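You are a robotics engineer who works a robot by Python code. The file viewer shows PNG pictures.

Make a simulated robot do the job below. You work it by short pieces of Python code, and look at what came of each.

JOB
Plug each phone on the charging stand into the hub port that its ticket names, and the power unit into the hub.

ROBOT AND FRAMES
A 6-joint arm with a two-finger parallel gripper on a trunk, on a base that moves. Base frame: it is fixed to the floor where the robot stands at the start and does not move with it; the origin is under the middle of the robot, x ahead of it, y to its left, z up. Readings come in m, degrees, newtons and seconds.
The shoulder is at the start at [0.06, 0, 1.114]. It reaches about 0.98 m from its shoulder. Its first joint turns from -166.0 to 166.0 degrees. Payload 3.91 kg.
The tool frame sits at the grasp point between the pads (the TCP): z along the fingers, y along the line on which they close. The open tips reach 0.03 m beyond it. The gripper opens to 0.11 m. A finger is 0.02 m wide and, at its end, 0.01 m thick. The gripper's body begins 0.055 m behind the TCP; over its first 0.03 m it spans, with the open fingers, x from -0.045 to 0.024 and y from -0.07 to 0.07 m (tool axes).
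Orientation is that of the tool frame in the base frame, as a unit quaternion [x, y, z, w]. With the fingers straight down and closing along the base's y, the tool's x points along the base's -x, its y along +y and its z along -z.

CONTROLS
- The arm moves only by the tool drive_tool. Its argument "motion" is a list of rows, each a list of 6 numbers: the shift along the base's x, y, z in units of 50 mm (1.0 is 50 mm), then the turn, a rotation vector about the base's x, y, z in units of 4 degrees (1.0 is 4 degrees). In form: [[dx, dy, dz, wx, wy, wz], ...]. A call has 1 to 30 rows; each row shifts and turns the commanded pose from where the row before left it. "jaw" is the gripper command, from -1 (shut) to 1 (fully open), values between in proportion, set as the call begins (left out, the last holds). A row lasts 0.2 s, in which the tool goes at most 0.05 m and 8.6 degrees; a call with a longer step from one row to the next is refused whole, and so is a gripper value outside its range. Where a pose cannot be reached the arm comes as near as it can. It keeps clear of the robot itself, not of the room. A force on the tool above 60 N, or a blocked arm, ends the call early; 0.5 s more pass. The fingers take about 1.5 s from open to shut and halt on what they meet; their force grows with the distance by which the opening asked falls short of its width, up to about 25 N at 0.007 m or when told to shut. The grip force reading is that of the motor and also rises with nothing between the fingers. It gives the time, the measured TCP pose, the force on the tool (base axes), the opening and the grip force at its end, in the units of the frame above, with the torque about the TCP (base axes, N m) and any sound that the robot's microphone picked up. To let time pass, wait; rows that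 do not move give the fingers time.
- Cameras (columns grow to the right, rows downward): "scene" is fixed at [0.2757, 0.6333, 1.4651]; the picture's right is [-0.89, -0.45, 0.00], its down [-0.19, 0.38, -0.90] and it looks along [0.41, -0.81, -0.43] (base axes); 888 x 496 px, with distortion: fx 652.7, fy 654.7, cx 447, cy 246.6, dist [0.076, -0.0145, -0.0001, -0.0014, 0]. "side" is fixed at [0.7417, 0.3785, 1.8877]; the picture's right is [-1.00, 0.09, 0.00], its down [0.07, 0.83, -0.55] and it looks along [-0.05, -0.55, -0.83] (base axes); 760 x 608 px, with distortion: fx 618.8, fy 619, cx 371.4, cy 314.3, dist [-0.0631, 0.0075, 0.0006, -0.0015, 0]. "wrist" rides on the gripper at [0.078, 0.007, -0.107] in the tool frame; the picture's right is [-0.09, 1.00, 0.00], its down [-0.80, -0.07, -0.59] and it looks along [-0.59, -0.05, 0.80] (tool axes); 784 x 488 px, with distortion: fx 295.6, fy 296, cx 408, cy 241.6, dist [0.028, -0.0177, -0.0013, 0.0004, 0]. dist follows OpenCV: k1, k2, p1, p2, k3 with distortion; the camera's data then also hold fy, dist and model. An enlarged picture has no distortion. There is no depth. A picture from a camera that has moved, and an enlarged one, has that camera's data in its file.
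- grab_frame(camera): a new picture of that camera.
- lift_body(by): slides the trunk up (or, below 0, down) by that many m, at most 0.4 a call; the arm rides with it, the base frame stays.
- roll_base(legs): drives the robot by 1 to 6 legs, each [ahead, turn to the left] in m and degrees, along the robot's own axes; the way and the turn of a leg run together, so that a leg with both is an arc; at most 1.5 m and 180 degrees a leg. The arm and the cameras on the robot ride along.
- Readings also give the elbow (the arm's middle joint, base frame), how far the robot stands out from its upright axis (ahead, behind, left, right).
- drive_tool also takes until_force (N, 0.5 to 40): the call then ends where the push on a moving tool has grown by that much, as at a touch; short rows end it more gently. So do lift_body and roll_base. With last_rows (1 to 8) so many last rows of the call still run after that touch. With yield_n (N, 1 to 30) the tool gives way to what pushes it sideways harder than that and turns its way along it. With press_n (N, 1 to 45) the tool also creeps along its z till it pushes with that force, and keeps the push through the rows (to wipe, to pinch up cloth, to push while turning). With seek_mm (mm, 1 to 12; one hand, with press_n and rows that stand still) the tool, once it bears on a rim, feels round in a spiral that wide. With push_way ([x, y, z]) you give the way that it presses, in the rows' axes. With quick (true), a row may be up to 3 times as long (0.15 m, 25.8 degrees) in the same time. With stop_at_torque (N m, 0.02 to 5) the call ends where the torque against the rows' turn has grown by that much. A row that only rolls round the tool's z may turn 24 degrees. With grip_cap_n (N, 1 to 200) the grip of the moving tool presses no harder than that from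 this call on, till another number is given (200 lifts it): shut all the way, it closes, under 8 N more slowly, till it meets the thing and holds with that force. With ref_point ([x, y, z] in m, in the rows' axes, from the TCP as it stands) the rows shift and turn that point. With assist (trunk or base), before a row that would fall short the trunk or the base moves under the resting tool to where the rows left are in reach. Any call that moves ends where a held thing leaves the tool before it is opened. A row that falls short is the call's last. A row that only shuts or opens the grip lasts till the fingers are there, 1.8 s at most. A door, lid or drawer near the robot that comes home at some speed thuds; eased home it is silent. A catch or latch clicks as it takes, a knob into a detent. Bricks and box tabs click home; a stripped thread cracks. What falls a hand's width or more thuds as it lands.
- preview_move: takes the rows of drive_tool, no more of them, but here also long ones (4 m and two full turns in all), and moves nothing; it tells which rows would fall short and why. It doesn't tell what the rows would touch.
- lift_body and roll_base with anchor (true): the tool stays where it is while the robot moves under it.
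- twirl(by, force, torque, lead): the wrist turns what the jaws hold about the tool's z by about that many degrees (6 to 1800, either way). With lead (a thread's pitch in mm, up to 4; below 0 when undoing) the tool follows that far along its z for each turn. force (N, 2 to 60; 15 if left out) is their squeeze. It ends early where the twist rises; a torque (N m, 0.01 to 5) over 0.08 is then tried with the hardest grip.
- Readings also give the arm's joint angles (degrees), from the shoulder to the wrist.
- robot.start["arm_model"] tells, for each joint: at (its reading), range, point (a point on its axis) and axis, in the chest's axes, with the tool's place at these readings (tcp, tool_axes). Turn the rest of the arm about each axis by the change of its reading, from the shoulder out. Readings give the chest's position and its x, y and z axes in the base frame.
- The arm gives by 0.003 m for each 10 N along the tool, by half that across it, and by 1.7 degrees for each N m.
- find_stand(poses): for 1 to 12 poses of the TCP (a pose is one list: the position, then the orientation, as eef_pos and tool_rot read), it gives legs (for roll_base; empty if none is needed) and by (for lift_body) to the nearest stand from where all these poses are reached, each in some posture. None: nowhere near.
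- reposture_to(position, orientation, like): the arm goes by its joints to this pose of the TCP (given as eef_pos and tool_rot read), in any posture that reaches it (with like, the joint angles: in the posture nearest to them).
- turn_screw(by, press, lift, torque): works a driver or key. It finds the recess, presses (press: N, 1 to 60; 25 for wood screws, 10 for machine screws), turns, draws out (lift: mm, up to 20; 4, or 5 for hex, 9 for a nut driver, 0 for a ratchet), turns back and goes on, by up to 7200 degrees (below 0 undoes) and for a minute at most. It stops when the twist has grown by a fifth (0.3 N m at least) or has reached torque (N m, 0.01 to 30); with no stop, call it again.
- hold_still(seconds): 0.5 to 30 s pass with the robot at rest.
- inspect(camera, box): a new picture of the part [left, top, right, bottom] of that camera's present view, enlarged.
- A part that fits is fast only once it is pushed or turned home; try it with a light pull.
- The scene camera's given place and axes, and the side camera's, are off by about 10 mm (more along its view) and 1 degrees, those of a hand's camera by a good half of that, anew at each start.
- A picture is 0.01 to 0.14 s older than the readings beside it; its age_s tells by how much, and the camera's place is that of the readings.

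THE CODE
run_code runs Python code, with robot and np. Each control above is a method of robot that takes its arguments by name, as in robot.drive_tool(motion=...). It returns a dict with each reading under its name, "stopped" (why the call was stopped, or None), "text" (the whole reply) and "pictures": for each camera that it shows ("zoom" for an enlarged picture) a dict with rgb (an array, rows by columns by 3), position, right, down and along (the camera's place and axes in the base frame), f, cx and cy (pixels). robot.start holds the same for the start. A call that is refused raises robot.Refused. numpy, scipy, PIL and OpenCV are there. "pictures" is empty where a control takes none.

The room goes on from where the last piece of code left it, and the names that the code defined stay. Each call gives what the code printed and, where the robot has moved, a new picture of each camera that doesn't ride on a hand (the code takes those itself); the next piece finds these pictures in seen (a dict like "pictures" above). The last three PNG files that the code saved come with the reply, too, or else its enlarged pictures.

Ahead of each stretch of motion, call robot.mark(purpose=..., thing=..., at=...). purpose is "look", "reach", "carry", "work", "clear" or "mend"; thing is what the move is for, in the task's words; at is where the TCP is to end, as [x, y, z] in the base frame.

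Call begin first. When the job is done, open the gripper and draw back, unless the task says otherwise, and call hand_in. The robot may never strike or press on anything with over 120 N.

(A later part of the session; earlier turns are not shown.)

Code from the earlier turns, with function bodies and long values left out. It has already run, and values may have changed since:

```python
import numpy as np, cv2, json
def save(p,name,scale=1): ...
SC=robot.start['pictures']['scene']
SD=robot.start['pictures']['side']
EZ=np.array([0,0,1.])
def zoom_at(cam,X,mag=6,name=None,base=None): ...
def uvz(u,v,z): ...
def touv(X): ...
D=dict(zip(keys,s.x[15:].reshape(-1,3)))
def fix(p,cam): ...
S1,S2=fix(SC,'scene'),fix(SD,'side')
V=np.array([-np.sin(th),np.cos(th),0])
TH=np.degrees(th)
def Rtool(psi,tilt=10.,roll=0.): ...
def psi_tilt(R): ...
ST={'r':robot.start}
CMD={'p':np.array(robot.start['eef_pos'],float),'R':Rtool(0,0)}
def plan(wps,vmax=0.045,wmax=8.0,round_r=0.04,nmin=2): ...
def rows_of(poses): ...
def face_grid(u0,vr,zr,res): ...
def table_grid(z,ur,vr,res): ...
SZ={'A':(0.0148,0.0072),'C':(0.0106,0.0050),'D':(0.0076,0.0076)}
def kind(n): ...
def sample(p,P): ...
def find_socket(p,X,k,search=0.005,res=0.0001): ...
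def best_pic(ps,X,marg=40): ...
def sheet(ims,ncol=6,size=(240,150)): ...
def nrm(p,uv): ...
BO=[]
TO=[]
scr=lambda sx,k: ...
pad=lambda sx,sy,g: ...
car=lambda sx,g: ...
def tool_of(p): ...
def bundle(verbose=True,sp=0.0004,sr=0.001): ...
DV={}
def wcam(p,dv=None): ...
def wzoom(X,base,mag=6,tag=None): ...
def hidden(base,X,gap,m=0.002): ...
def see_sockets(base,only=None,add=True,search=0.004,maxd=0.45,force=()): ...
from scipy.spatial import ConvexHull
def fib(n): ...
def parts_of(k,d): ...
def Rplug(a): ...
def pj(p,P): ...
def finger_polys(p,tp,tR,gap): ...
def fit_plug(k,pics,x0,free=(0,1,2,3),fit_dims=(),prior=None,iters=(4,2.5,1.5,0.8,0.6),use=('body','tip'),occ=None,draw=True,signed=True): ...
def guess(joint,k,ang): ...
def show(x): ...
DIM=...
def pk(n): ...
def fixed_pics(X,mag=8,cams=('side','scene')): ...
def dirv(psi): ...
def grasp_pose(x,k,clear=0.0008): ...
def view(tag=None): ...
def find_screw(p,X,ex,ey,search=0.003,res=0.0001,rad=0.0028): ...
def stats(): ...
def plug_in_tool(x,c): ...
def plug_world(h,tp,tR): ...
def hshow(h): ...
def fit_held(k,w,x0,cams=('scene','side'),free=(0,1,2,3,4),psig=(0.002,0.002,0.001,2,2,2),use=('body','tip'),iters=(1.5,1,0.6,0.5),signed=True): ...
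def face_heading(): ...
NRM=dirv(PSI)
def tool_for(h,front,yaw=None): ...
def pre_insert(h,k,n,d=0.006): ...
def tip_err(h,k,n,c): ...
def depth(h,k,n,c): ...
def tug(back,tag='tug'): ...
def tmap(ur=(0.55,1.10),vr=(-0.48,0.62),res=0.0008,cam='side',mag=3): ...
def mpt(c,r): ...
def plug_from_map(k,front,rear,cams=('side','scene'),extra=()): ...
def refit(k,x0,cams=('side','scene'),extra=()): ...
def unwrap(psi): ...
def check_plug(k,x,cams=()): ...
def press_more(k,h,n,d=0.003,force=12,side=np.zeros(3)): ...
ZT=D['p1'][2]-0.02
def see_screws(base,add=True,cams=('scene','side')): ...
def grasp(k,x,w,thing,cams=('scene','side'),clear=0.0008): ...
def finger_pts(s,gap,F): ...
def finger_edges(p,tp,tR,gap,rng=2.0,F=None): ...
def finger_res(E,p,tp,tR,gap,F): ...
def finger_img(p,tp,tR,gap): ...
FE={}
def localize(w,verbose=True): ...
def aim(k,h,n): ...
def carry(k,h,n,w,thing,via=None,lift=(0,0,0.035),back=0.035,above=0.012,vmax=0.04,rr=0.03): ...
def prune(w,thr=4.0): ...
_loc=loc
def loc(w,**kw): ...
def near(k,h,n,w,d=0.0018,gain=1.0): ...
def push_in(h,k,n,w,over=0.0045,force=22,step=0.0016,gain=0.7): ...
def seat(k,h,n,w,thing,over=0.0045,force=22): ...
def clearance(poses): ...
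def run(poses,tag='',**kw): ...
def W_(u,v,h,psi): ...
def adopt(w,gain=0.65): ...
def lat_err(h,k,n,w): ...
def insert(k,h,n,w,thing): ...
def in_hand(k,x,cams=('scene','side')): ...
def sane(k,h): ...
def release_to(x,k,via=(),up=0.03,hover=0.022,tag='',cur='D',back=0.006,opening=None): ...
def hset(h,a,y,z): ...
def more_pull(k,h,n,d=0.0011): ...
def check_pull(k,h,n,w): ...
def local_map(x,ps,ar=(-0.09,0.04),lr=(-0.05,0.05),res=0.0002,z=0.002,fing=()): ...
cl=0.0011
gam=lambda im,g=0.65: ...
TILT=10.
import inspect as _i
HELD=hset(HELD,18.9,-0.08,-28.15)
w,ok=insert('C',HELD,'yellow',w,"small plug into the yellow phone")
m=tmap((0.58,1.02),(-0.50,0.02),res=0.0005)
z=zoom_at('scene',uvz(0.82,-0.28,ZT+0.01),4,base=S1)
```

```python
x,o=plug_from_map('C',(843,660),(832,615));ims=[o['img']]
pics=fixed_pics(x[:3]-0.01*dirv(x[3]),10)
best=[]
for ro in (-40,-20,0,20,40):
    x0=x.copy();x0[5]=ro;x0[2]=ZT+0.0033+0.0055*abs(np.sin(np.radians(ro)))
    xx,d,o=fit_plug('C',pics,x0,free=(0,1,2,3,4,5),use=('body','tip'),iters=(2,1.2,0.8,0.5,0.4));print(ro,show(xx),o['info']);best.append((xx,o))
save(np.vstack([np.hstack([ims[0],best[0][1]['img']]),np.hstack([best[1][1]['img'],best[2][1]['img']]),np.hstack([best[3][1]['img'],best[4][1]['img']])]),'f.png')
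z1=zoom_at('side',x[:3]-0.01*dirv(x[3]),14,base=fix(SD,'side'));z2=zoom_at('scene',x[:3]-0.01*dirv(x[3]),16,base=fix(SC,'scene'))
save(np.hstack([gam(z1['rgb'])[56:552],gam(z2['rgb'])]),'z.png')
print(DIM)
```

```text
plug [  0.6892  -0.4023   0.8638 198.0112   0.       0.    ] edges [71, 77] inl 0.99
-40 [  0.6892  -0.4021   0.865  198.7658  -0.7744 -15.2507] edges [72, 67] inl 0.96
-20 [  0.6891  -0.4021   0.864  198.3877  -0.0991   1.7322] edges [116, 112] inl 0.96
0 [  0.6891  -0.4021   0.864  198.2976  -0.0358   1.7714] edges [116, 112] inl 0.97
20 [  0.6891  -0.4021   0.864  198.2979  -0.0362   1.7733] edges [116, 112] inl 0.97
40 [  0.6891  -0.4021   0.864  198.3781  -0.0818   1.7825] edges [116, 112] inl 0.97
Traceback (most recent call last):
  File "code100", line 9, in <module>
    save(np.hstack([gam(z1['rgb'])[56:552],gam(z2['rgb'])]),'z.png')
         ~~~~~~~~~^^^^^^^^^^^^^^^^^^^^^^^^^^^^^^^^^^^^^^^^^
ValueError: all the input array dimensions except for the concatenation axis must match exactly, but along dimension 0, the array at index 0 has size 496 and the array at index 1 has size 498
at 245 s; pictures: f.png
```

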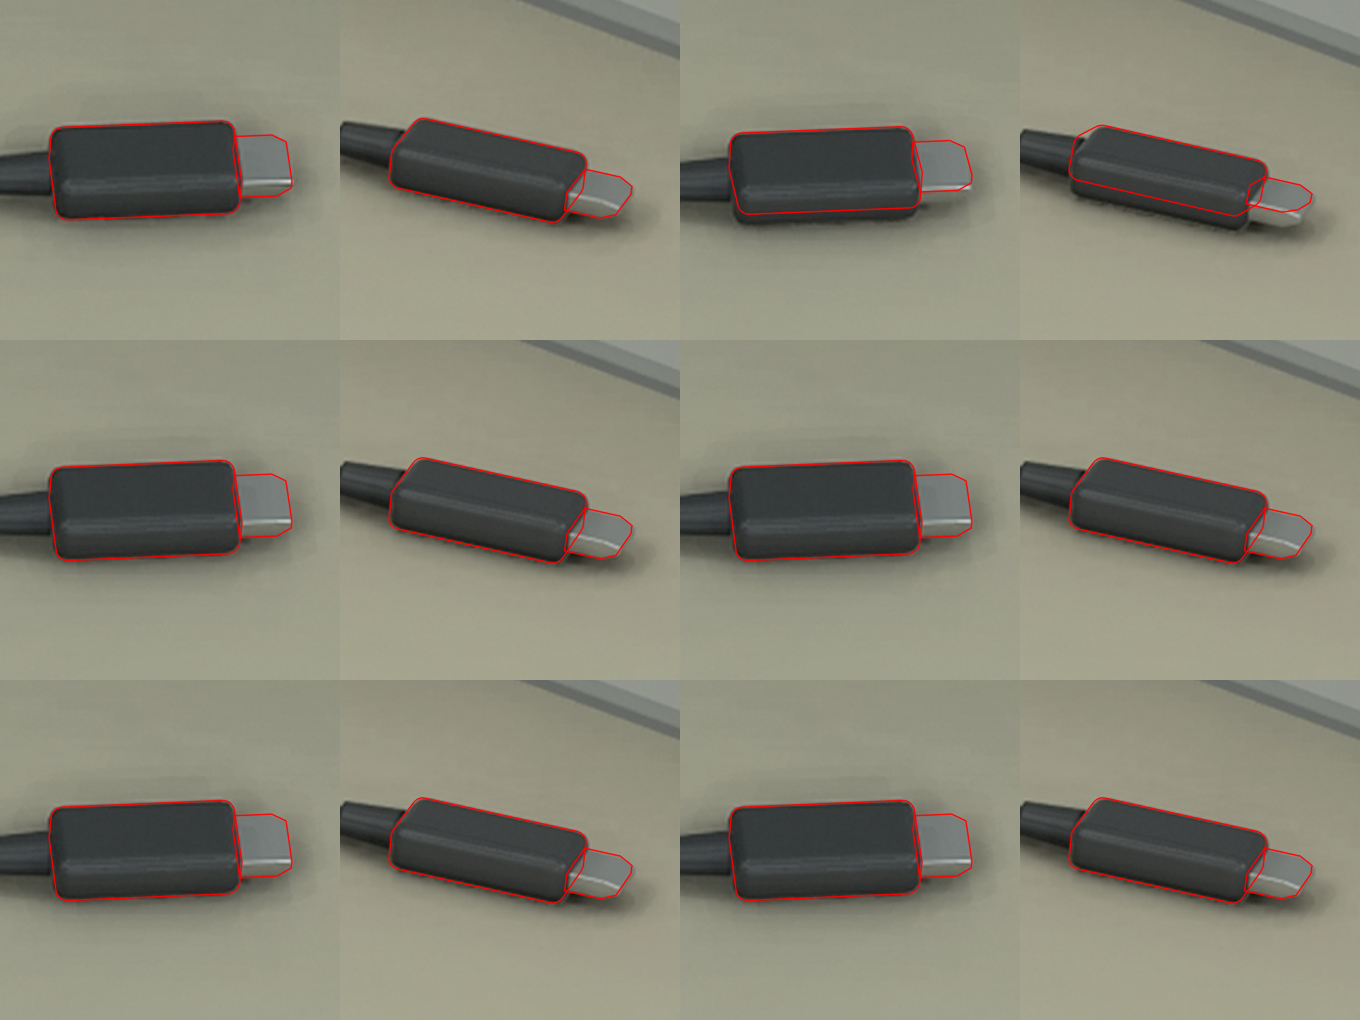

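```python
x,o=refit('C',x)
def offs(x,d):
    l=np.cross(EZ,dirv(x[3]));l=l*np.sign(l@V);y=x.copy();y[:3]+=l*d;return y
xo=offs(x,0.018)
g=grasp_pose(xo,'C');psi=unwrap(xo[3]);print(touv(g),psi-TH)
p0=CMD['p'].copy();a0=psi_tilt(CMD['R'])[0]
print(a0-TH)
VIA=[W_(0.80,-0.305,0.135,-85),W_(0.725,-0.36,0.11,-150)]
wps=[(p0+[0,0,0.025]-NRM*0.006,a0,TILT)]+VIA+[(g+[0,0,0.04],psi,TILT),(g+[0,0,0.022],psi,TILT)]
poses=plan(wps,round_r=0.025);print(len(poses),clearance(poses));print(robot.preview_move(motion=rows_of(poses)[:30])['text'])
print(clearance([(g,Rtool(psi,TILT))]))
```

```text
plug [  0.6893  -0.4024   0.8637 198.036    0.       0.    ] edges [71, 77] inl 0.99
[ 0.7017 -0.3794  0.8921] -161.96402164233575
-0.1522285868910167
23 {'right_wall': np.float64(0.013), 'back_wall': np.float64(0.168), 'over_phones': np.float64(0.102)}
every row is in reach
{'right_wall': np.float64(0.013), 'back_wall': np.float64(0.306), 'over_phones': np.float64(8.062)}
at 245 s; pictures: scene, side, 1295_zoom.png, 1296_zoom.png
```

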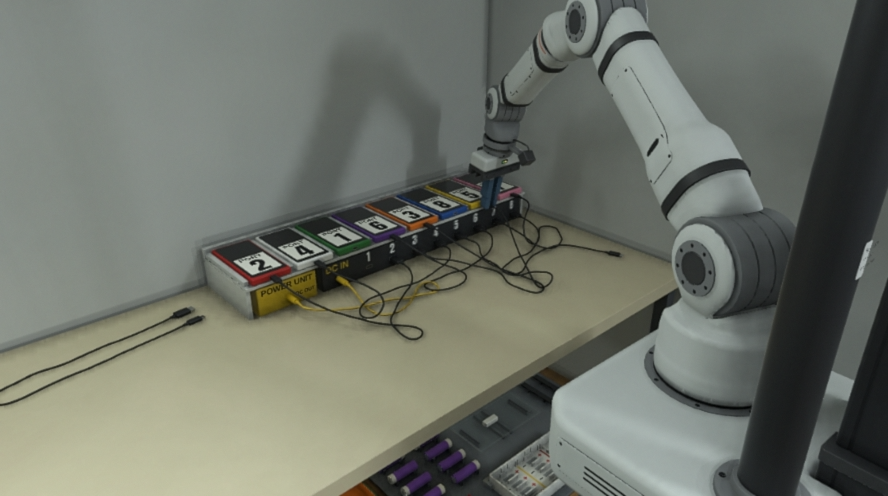

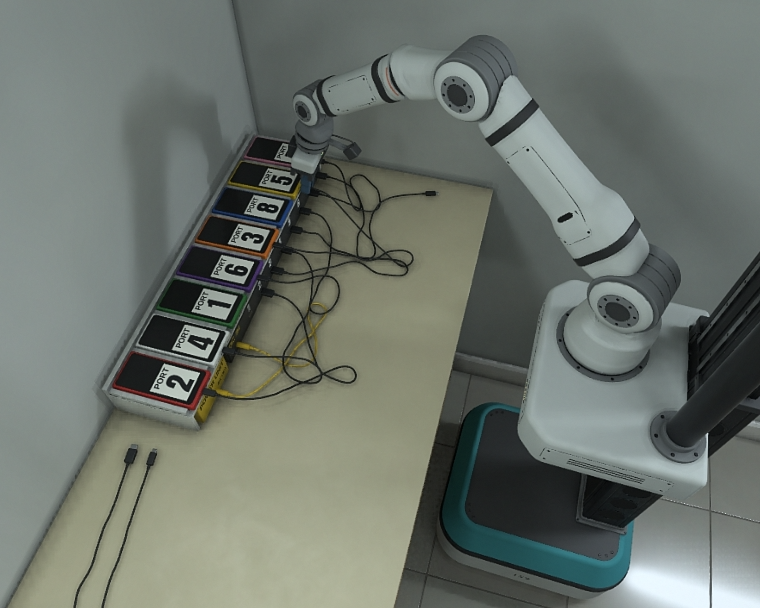

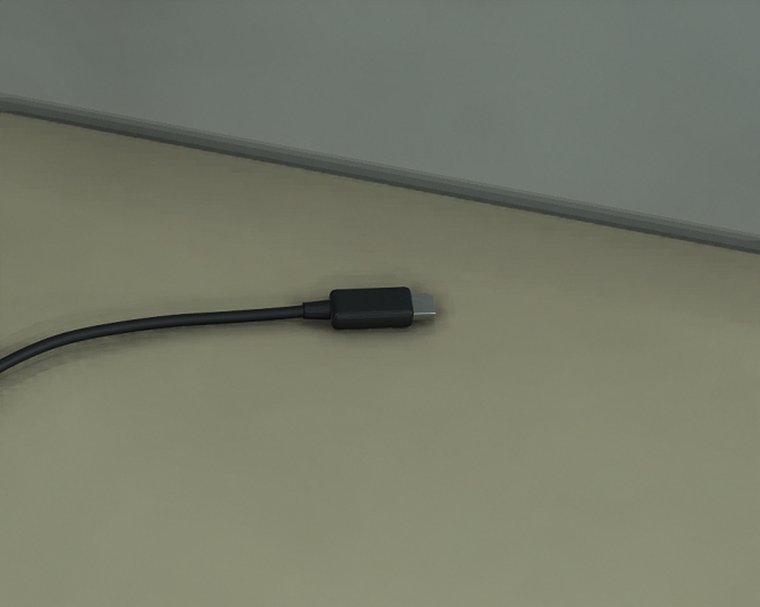

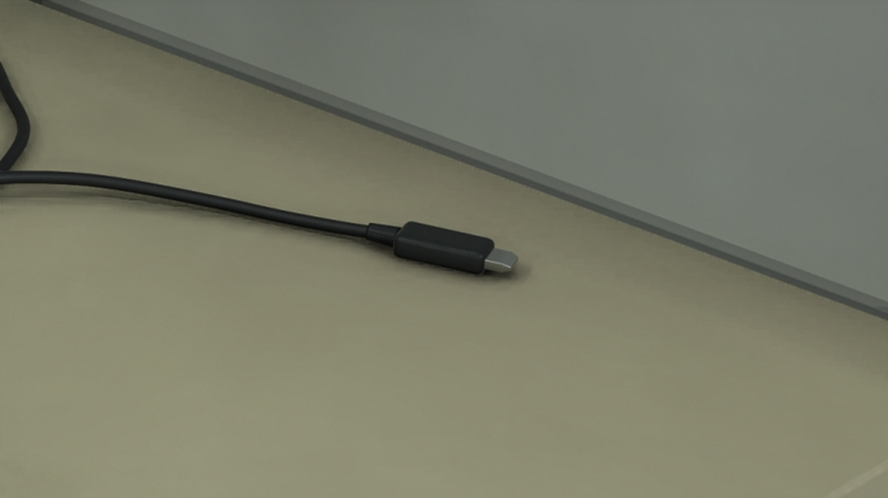

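```python
xo=offs(x,0.020)
VIA=[W_(0.80,-0.305,0.135,-85),W_(0.722,-0.358,0.11,-150)]
r=release_to(xo,'C',tag="small plug of the blue phone's cable",cur='C',up=0.025,via=VIA,opening=0.059)
w,x=check_plug('C',x)
c=wcam(w);print('plug centre offset from tool mid-plane mm',(x[:3]-c['tp'])@c['tR'][:,1]*1000)
save(gam(w['rgb']),'w.png')
```

```text
open t=245.3 uvz [ 0.95   -0.2795  0.9582] psi/tilt/roll [-0.25 10.31 -0.14] err mm [1.3 2.6 1.1] F [ 0.3 -0.1 -1. ] gap 0.0243 grip 0.0 stop: None
    mean force: [-0.08, -1.73, -0.19] | joints allow a turn about the tool's z of: [190.0, -140.0]
   clearance {'right_wall': 0.015}
pre small plug of the blue phone's cable t=250.4 uvz [ 0.7007 -0.3764  0.9149] psi/tilt/roll [197.86  10.32   0.08] err mm [-0.4  1.1  0.8] F [ 0.4  0.3 -0.4] gap 0.0591 grip 0.0 stop: None
    joints allow a turn about the tool's z of: [30.0, -300.0]
v93 cam-cmd mm [-0.2  2.3  0.6] rot deg [-0.25  0.28 -0.18]
  sockets [] screws 2
v93 true-cmd [-0.79  3.54  0.09] rot [-0.2   0.32 -0.18] sd [0.12 0.32 0.22] maxres 1.0 finger [(48, 0.1), (92, 0.14)]
was [  0.6893  -0.4024   0.8637 198.036    0.       0.    ] 
now [  0.6895  -0.4029   0.8637 198.4909   0.       0.    ] edges [85] inl 0.71
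plug centre offset from tool mid-plane mm 24.079153996199434
at 250 s; pictures: scene, side, a.png, w.png
```

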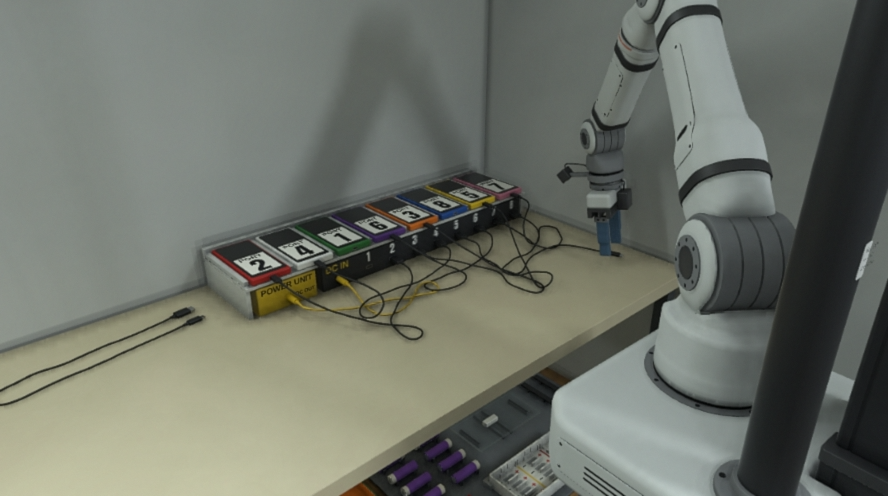

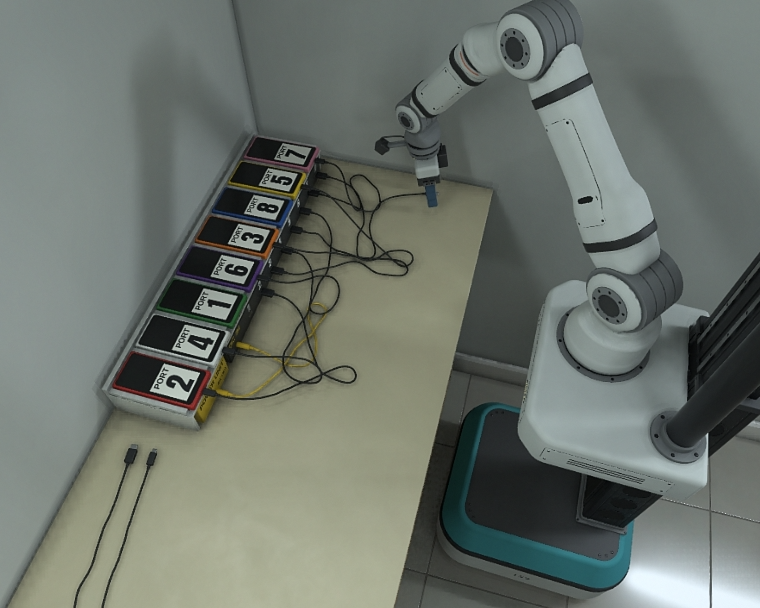

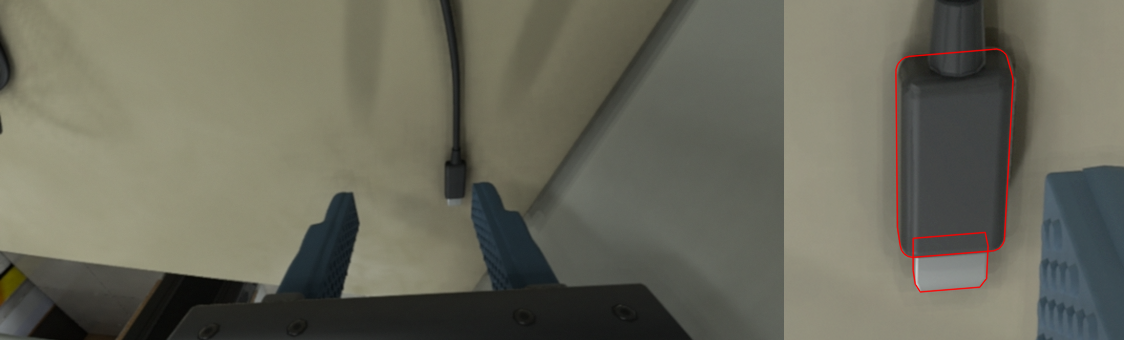

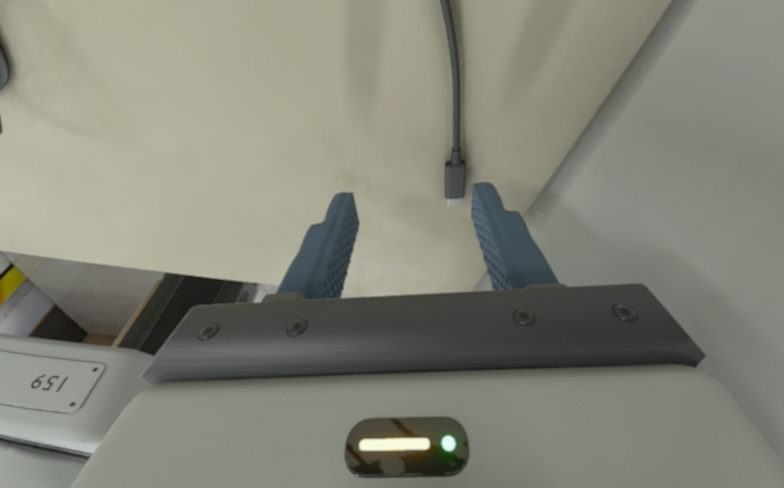

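```python
xo=offs(x,0.019)
adopt(w,0.8);g=grasp_pose(xo,'C',0.0009);robot.mark(purpose='reach',thing="small plug of the blue phone's cable",at=g.tolist())
r=run(plan([(g+[0,0,0.009],unwrap(xo[3]),TILT),(g,unwrap(xo[3]),TILT)],vmax=0.008,round_r=0.005),'down',until_force=5)
assert not r['stopped']
w=view();c=loc(w);off=(x[:3]-c['tp'])@c['tR'][:,1]*1000;cl=((c['tp']+c['tR']@[0.01,0,0.03])[2]-ZT)*1000
print('offset',off,'finger clearance',cl)
save(gam(wzoom(x[:3]-0.01*dirv(x[3]),w,3)['rgb']),'w.png')
if off<23 and cl<2.2:
    r=run([(CMD['p'],CMD['R'])],'close',jaw=-1)
    w,HELD=in_hand('C',xo)
```

```text
Traceback (most recent call last):
  File "code103", line 3, in <module>
    r=run(plan([(g+[0,0,0.009],unwrap(xo[3]),TILT),(g,unwrap(xo[3]),TILT)],vmax=0.008,round_r=0.005),'down',until_force=5)
  File "code48", line 14, in run
    if min(cl['right_wall'],cl['back_wall'])<0.01 or cl['over_phones']<0.004: raise RuntimeError(str(cl))
                                                                              ^^^^^^^^^^^^^^^^^^^^^^^^^^^
RuntimeError: {'right_wall': np.float64(-0.063), 'back_wall': np.float64(0.306), 'over_phones': np.float64(8.062)}
at 250 s; pictures: none, as the robot has not moved
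```

```python
src=_i.getsource(plan).replace("a0=np.array(psi_tilt(CMD['R']))","a0=np.array(psi_tilt(CMD['R']));a0[0]=unwrap(a0[0])")
exec(src,globals())
poses=plan([(g+[0,0,0.009],unwrap(xo[3]),TILT),(g,unwrap(xo[3]),TILT)],vmax=0.008,round_r=0.005)
print(np.round(rows_of(poses),3),clearance(poses))
assert len(poses)<9 and np.abs(np.array(rows_of(poses))[:,3:]).max()<0.3
r=run(poses,'down',until_force=5)
assert not r['stopped']
w=view();c=loc(w);off=(x[:3]-c['tp'])@c['tR'][:,1]*1000;cl=((c['tp']+c['tR']@[0.01,0,0.03])[2]-ZT)*1000
print('offset',off,'finger clearance',cl)
save(gam(wzoom(x[:3]-0.01*dirv(x[3]),w,3)['rgb']),'w.png')
if off<23 and cl<2.2:
    r=run([(CMD['p'],CMD['R'])],'close',jaw=-1)
    w,HELD=in_hand('C',xo)
```

```text
[[-0.002 -0.012 -0.036  0.     0.     0.016]
 [-0.005 -0.035 -0.107 -0.    -0.     0.047]
 [-0.005 -0.034 -0.146  0.     0.     0.046]
 [-0.    -0.003 -0.113 -0.    -0.     0.005]
 [ 0.     0.    -0.038  0.     0.     0.   ]] {'right_wall': np.float64(0.014), 'back_wall': np.float64(0.307), 'over_phones': np.float64(8.062)}
down t=252.0 uvz [ 0.7027 -0.381   0.8922] psi/tilt/roll [198.43  10.33   0.03] err mm [ 1.2 -2.1 -0. ] F [-0.6  0.2  0.3] gap 0.0591 grip 0.0 stop: None
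    joints allow a turn about the tool's z of: [30.0, -300.0]
v94 cam-cmd mm [-0.9 -2.6  1. ] rot deg [-0.32  0.43 -0.19]
  sockets [] screws 1
v94 true-cmd [ 0.29 -1.38  0.56] rot [-0.21  0.38 -0.12] sd [0.12 0.35 0.25] maxres 0.4 finger [(48, 0.19), (85, 0.16)]
offset 17.597613713941207 finger clearance 1.4267324935042236
close t=253.2 uvz [ 0.703  -0.381   0.8917] psi/tilt/roll [198.43  10.44   0.03] err mm [ 1.6 -2.2 -0.5] F [-0.2 -0.5  0.6] gap 0.0108 grip 25.1 stop: None
    mean force: [-0.01, -0.15, -0.26] | joints allow a turn about the tool's z of: [30.0, -300.0]
v95 cam-cmd mm [-0.1 -1.5 -1.1] rot deg [-0.19  0.4  -0.14]
  sockets [] screws 2
v95 true-cmd [ 0.75 -1.04  0.1 ] rot [-0.18  0.43 -0.11] sd [0.12 0.35 0.24] maxres 0.7 finger [(57, 0.15), (62, 0.18)]
finger clearance mm 0.96 expected in hand [ 19.06  -0.   -29.18   0.    -0.46  -0.03]
plug [  0.6812  -0.3868   0.8633 198.3802   0.       0.    ] in hand [ 21.86  -0.11 -29.21  -0.    -0.46  -0.03] edges [33] inl 0.82
at 253 s; pictures: scene, side, w.png, g.png
```

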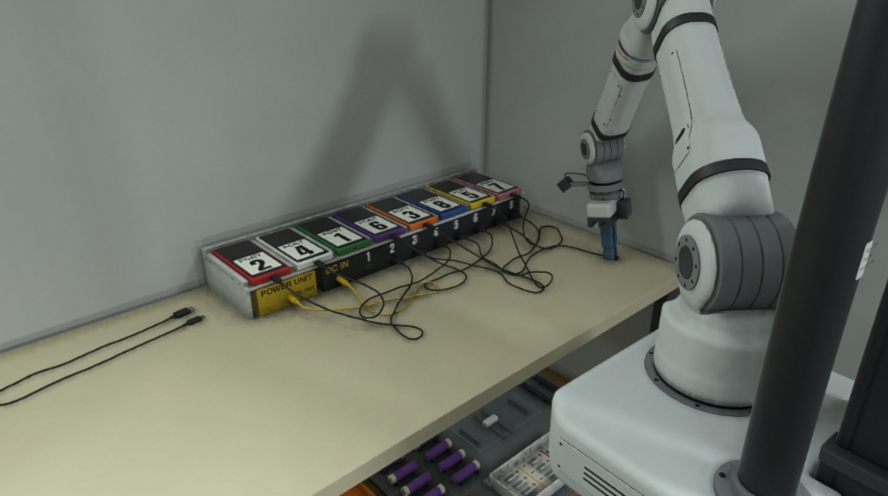

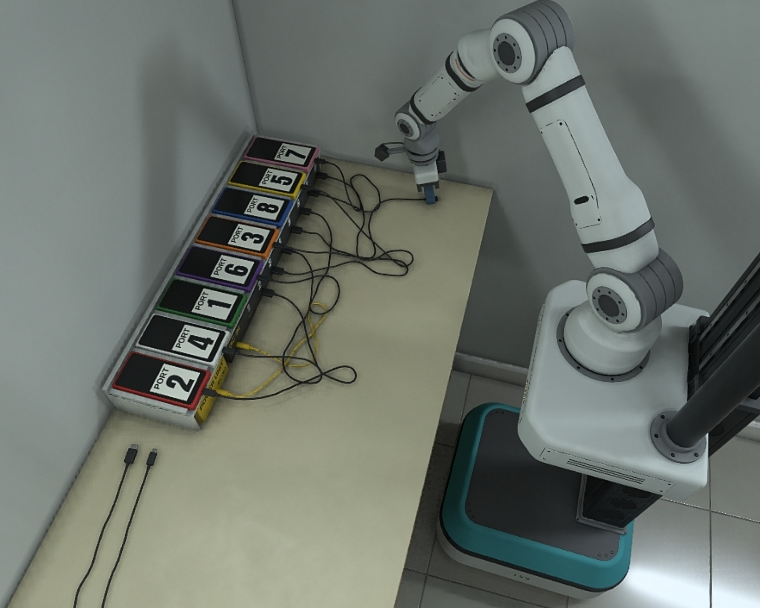

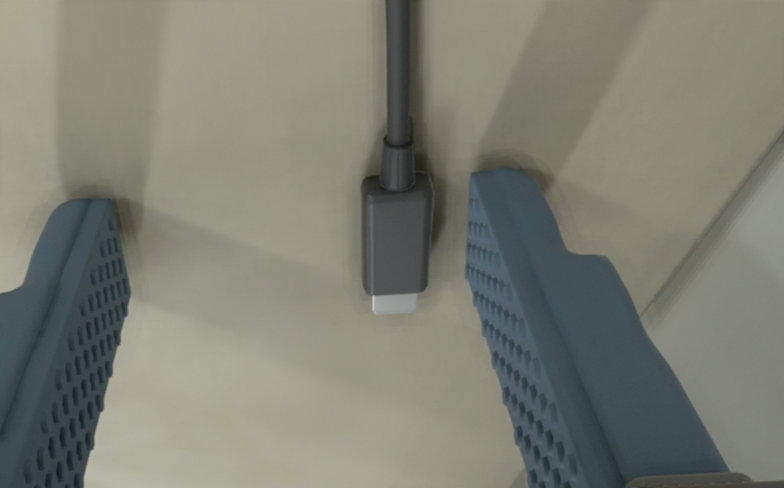

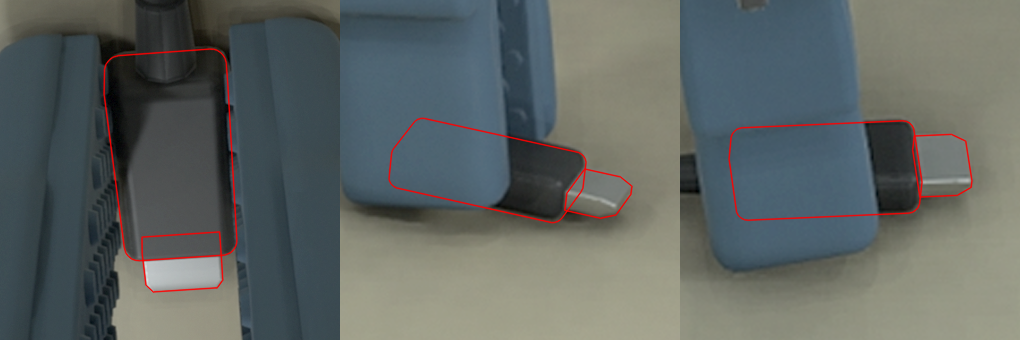

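```python
sane('C',HELD)
HELD=hset(HELD,21.7,-0.1,-29.05)
w,H2=carry('C',HELD,'blue',w,"small plug into the blue phone",lift=(0.0,0.015,0.04),via=[(0.74,-0.305,0.115),(0.825,-0.22,0.135),(0.88,-0.197,0.122)],back=0.022,above=0.006,rr=0.04,vmax=0.035)
print(lat_err(HELD,'C','blue',w)*1000)
```

```text
clearance {'right_wall': 0.016}
to blue t=258.3 uvz [ 0.9355 -0.1996  0.959 ] psi/tilt/roll [-0.35 10.87 -0.02] err mm [ 1.7 -3.3  1.1] F [ 0.5 -0.  -0.4] gap 0.0108 grip 24.8 stop: None
    joints allow a turn about the tool's z of: [190.0, -150.0]
v96 cam-cmd mm [ 2.7 -4.1  0.9] rot deg [-0.08 -0.48 -0.2 ]
  sockets ['blue'] screws 0
v96 true-cmd [2.96 0.41 4.36] rot [-0.05 -0.46 -0.17] sd [0.18 0.15 0.17] maxres 0.4 finger [(22, 0.01)]
tip-socket mm (ahead,left,up) [-2.81  0.31  4.59] yaw,pitch,roll [-0.17  0.46 -0.05]
plug [ 0.9588 -0.1962  0.9335 -0.8728  1.5243 -0.0499] in hand [ 21.6   -0.16 -29.07  -0.53   0.6   -0.04] edges [36, 0] inl 1.00
tip-socket mm (ahead,left,up) [-2.91  0.2   4.69] yaw,pitch,roll [-0.7   1.52 -0.05]
[0.3131 4.588 ]
at 258 s; pictures: scene, side, a.png
```

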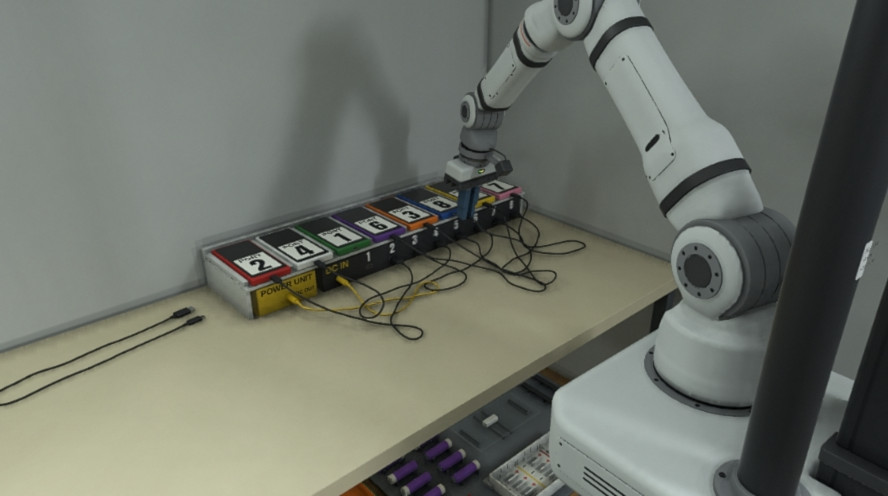

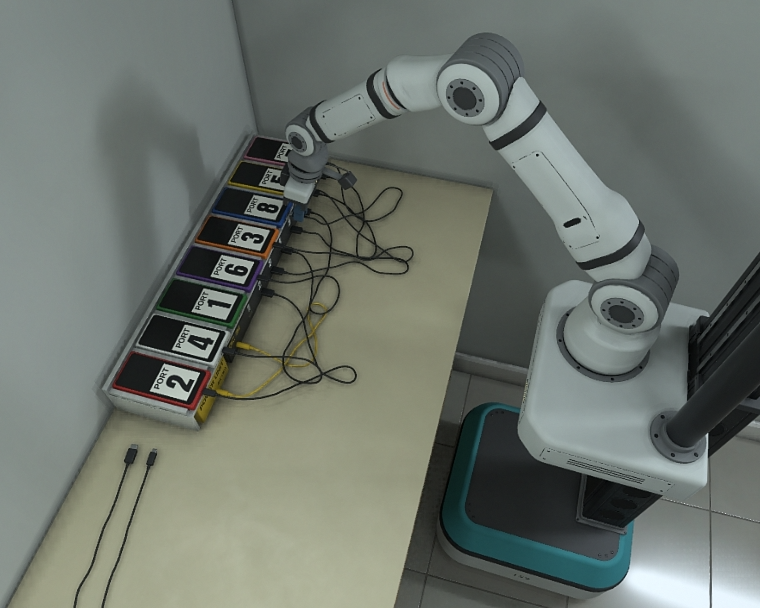

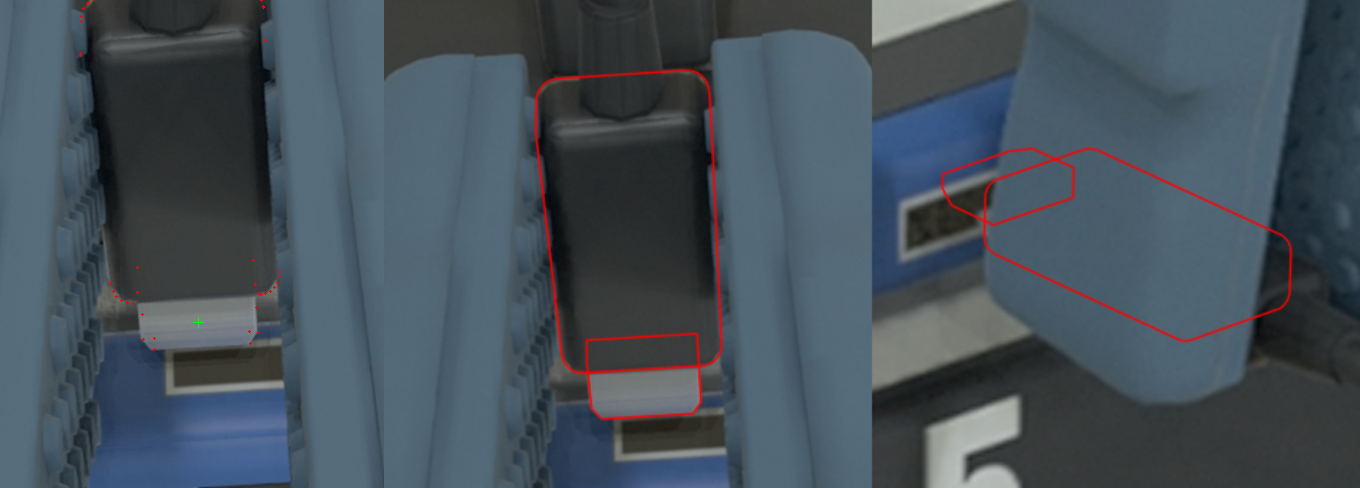

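```python
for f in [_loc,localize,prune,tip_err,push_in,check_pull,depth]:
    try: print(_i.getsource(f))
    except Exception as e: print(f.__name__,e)
save(gam(w['rgb']),'w.png')
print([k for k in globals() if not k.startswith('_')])
```

```text
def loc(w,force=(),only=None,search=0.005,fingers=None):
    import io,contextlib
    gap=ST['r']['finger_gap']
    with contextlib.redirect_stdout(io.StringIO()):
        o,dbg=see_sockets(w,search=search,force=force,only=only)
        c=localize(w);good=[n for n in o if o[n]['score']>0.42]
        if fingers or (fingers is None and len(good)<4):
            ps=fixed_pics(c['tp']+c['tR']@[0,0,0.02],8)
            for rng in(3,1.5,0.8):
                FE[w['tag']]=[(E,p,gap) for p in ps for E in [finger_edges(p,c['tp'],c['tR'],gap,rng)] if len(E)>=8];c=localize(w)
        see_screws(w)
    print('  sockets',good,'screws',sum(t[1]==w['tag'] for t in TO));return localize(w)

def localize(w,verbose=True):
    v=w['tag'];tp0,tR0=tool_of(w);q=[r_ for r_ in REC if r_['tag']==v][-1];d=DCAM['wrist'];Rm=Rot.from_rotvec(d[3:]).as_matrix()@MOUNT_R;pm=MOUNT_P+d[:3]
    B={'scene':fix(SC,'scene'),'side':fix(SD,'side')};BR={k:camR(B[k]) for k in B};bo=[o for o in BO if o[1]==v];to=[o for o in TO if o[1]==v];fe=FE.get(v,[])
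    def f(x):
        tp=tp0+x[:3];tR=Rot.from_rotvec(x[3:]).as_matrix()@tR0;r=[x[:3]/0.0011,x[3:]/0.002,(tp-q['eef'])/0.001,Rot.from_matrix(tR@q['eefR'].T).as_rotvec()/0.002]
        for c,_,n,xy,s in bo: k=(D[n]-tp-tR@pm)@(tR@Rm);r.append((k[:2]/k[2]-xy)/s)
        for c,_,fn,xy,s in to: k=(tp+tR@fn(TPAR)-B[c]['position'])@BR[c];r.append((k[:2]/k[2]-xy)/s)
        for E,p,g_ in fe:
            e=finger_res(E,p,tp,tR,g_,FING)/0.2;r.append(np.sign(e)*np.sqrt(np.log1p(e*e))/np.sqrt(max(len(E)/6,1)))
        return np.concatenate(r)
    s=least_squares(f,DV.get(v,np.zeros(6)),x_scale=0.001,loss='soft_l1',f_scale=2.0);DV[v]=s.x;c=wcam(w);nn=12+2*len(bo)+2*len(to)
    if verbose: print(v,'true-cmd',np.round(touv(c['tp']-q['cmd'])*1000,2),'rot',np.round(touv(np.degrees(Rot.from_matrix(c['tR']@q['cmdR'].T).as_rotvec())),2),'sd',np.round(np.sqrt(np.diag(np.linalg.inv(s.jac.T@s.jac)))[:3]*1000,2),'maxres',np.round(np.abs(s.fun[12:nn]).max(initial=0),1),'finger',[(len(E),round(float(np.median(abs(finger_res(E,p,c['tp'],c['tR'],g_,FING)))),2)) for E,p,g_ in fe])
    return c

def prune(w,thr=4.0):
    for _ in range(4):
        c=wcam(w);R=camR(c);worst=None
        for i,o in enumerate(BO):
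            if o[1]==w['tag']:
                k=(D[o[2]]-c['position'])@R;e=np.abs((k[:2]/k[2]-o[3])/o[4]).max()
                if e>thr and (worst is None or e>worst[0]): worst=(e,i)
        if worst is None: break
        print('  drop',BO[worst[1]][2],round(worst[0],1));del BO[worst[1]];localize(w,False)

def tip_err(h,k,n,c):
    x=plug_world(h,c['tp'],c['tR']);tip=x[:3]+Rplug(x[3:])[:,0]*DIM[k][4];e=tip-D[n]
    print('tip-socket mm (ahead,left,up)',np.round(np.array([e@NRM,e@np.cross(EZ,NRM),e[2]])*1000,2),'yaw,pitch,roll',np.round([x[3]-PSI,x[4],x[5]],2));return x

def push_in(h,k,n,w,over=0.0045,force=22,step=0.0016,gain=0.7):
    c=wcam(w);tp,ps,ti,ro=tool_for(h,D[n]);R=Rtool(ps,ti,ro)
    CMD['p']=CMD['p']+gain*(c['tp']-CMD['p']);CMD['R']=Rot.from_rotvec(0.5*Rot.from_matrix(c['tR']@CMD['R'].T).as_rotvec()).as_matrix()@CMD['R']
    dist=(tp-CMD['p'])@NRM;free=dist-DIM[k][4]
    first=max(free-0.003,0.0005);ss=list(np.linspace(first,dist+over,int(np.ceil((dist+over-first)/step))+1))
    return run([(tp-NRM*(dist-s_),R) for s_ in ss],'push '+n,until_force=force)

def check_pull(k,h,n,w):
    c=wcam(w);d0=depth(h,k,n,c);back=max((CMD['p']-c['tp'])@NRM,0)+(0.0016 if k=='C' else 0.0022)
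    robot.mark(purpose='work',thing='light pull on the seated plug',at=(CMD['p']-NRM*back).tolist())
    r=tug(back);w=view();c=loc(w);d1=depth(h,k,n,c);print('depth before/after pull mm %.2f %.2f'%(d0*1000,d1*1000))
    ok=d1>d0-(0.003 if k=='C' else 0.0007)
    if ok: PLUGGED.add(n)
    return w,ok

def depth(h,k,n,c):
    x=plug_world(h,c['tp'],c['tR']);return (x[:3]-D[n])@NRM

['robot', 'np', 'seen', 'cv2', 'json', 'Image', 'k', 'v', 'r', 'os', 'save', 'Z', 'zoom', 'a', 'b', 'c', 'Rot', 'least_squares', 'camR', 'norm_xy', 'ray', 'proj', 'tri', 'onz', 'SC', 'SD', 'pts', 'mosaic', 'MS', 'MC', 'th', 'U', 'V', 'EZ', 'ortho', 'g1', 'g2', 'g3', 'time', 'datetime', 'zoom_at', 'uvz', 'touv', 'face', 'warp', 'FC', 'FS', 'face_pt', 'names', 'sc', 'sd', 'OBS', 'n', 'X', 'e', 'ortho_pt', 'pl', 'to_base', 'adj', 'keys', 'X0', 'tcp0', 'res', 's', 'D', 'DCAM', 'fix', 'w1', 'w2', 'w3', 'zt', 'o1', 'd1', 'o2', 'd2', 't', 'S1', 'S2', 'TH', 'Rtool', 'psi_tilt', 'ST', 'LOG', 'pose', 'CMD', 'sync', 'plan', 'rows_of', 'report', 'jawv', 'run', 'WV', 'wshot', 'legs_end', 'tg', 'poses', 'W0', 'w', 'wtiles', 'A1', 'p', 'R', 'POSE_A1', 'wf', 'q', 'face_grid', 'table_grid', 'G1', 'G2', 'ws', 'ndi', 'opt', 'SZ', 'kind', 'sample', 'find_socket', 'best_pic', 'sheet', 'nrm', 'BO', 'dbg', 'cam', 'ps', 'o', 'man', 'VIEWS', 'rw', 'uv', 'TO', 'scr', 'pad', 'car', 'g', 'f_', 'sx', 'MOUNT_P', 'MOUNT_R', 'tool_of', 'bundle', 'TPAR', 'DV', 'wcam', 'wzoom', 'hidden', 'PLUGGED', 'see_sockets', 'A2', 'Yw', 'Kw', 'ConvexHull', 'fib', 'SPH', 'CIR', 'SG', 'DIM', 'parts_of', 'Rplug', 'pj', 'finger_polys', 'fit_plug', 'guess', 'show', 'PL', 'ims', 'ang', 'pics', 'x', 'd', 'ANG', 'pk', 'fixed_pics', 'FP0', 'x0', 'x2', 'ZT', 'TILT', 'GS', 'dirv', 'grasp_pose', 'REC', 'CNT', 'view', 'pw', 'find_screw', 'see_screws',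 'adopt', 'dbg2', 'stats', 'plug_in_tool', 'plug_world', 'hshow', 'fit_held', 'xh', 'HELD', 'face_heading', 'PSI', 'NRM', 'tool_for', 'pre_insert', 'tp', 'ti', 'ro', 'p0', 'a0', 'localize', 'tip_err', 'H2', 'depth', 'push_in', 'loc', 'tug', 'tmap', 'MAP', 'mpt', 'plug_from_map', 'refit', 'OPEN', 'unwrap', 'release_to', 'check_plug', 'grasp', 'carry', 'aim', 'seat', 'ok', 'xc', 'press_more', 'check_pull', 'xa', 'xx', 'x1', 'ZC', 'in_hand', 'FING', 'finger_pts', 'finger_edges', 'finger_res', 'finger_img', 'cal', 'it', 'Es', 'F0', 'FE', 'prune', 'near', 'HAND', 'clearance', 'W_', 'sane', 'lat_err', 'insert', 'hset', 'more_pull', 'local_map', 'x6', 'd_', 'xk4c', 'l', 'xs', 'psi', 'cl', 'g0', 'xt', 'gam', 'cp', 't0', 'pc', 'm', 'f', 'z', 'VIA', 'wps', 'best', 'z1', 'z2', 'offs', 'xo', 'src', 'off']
at 258 s; pictures: w.png
```

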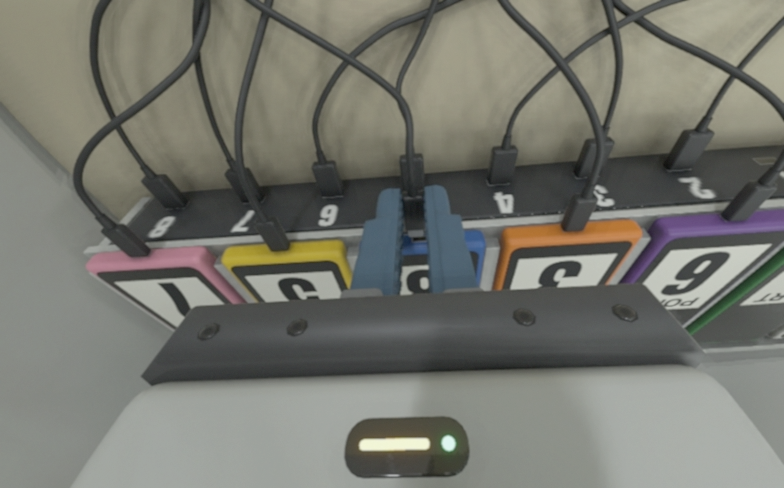

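```python
tag=w['tag']
BO[:]=[o for o in BO if o[1]!=tag];TO[:]=[o for o in TO if o[1]!=tag];FE.pop(tag,None);DV.pop(tag,None)
print(SZ)
def loc2(w):
    c=localize(w);gap=ST['r']['finger_gap']
    ps=fixed_pics(c['tp']+c['tR']@[0,0,0.02],8)
    for rng in (3,1.5,0.8):
        FE[w['tag']]=[(E,p,gap) for p in ps for E in [finger_edges(p,c['tp'],c['tR'],gap,rng)] if len(E)>=8];c=localize(w)
    see_screws(w);print('screws',sum(t[1]==w['tag'] for t in TO));return localize(w)
c=loc2(w);x0=tip_err(HELD,'C','blue',c)
def sock_overlay(w,n,k,h,mag=8):
    c=wcam(w);z=wcam(wzoom(D[n]-0.004*NRM,w,mag));im=gam(z['rgb']).copy();Lf=np.cross(EZ,NRM)
    sw,sh=SZ[kind(n)][:2]
    q=np.array([D[n]+a*sw/2*Lf+b*sh/2*EZ for a,b in [(-1,-1),(-1,1),(1,1),(1,-1)]])
    cv2.polylines(im,[np.round(pj(z,q)*16).astype(np.int32)],True,(0,255,0),1,cv2.LINE_AA,4)
    xw=plug_world(h,c['tp'],c['tR'])
    for q in parts_of(k,DIM[k])[:2]:
        u=pj(z,xw[:3]+q@Rplug(xw[3:]).T)
        for pt in (u if len(u)<=12 else u[ConvexHull(u).vertices]): cv2.circle(im,(int(round(pt[0])),int(round(pt[1]))),1,(255,0,0),-1)
    p=fixed_pics(D[n]-0.008*NRM,16,('scene',))[0];im2=gam(p['rgb']).copy()
    q=np.array([D[n]+a*sw/2*Lf+b*sh/2*EZ for a,b in [(-1,-1),(-1,1),(1,1),(1,-1)]])
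    cv2.polylines(im2,[np.round(pj(p,q)*16).astype(np.int32)],True,(0,255,0),1,cv2.LINE_AA,4)
    for q in parts_of(k,DIM[k])[:2]:
        u=pj(p,xw[:3]+q@Rplug(xw[3:]).T);cv2.polylines(im2,[np.round(u[ConvexHull(u).vertices]*16).astype(np.int32)],True,(255,0,0),1,cv2.LINE_AA,4)
    save(np.hstack([im[:488,150:634],im2[:488,100:788]]),'a.png');return z
z=sock_overlay(w,'blue','C',HELD,10)
```

```text
{'A': (0.0148, 0.0072), 'C': (0.0106, 0.005), 'D': (0.0076, 0.0076)}
v96 true-cmd [ 2.15 -3.68  1.04] rot [-0.07 -0.44 -0.19] sd [0.75 0.78 0.74] maxres 0.0 finger []
v96 true-cmd [ 1.57 -2.16  1.05] rot [-0.07 -0.44 -0.18] sd [0.14 0.34 0.31] maxres 0.0 finger [(49, 0.04), (17, 0.22)]
v96 true-cmd [ 1.6  -2.21  0.97] rot [-0.07 -0.44 -0.18] sd [0.14 0.34 0.3 ] maxres 0.0 finger [(48, 0.06), (20, 0.16)]
v96 true-cmd [ 1.61 -2.18  0.93] rot [-0.07 -0.44 -0.18] sd [0.15 0.34 0.3 ] maxres 0.0 finger [(48, 0.08), (21, 0.12)]
   scene [ 0.   0.4 -0.4] 0.50
   scene [ 0.   0.4 -0.4] 0.56
   scene [-0.   0.5 -0.5] 0.55
   scene [-0.   0.1 -0.3] 0.57
screws 4
v96 true-cmd [ 1.55 -2.03  1.13] rot [-0.08 -0.41 -0.18] sd [0.14 0.31 0.24] maxres 0.5 finger [(48, 0.1), (21, 0.12)]
tip-socket mm (ahead,left,up) [-4.23 -2.16  1.33] yaw,pitch,roll [-0.18  0.41 -0.08]
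at 258 s; pictures: a.png
```

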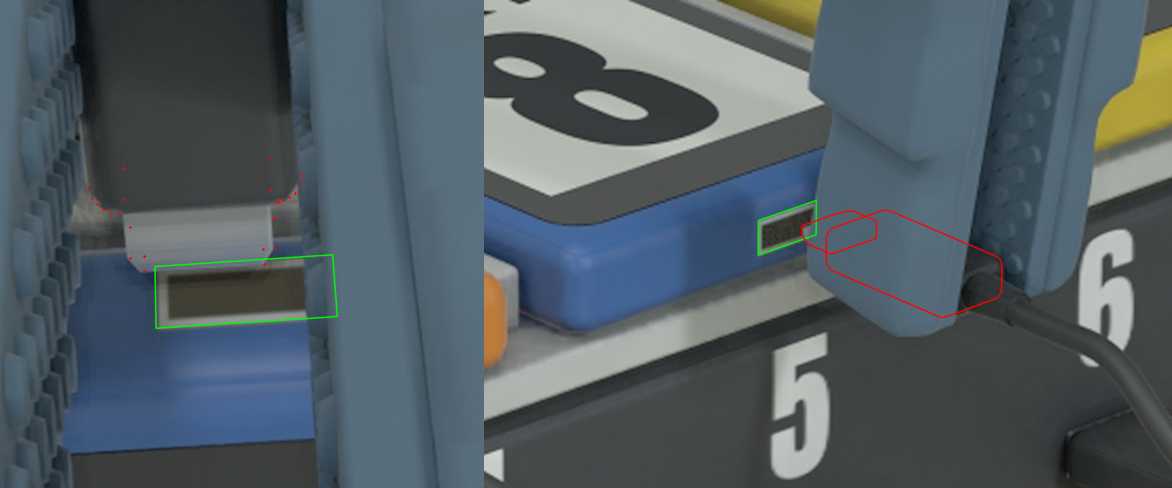

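```python
w=near('C',HELD,'blue',w,d=0.002,gain=0.8)
e=lat_err(HELD,'C','blue',w);print(e*1000)
sock_overlay(w,'blue','C',HELD,10)
if np.abs(e).max()<0.0015:
    w,ok=seat('C',HELD,'blue',w,"small plug into the blue phone");print(ok)
```

```text
near t=259.2 uvz [ 0.9383 -0.1967  0.9566] psi/tilt/roll [-0.32 10.58  0.27] err mm [ 0.6 -0.4 -1.3] F [ 0.6  0.2 -0.5] gap 0.0108 grip 25.3 stop: None
    joints allow a turn about the tool's z of: [190.0, -150.0]
v97 cam-cmd mm [ 1.7 -1.6  1.7] rot deg [ 0.28 -0.14 -0.16]
  sockets [] screws 4
v97 true-cmd [0.27 0.5  0.42] rot [ 0.24 -0.07 -0.17] sd [0.15 0.32 0.23] maxres 0.8 finger [(52, 0.15), (15, 0.05)]
tip-socket mm (ahead,left,up) [-1.69  0.54  0.46] yaw,pitch,roll [-0.17  0.07  0.24]
[0.5367 0.4586]
   clearance {}
push blue t=261.5 uvz [ 0.949  -0.1974  0.9577] psi/tilt/roll [ 0.11  9.84 -0.15] err mm [-1.8 -1.  -0.2] F [-9.  -0.9  3.2] gap 0.0108 grip 24.7 stop: None
    joints allow a turn about the tool's z of: [190.0, -150.0] | heard: snap
v98 cam-cmd mm [-3.  -0.8  0. ] rot deg [-0.11  0.72  0.17]
  sockets [] screws 4
v98 true-cmd [-2.89  0.36  0.17] rot [-0.13  0.7   0.24] sd [0.2  0.38 0.25] maxres 0.5 finger [(36, 0.4), (19, 0.14)]
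body front to face mm 1.26 snap True
tug t=262.4 uvz [ 0.9471 -0.1965  0.957 ] psi/tilt/roll [ 0.11 10.53 -0.13] err mm [ 0.7 -0.2 -0.9] F [ 2.1 -0.7  3.6] gap 0.0108 grip 25.2 stop: None
    mean force: [1.74, -1.22, 2.29] | joints allow a turn about the tool's z of: [190.0, -150.0]
v99 cam-cmd mm [ 0.7 -0.5  1.1] rot deg [-0.16 -0.07  0.24]
  sockets [] screws 4
v99 true-cmd [-0.3   1.32  0.19] rot [-0.17 -0.03  0.27] sd [0.14 0.31 0.22] maxres 0.4 finger [(39, 0.15), (18, 0.03)]
depth before/after pull mm 1.26 -0.27
True
at 262 s; pictures: scene, side, a.png, s.png
```

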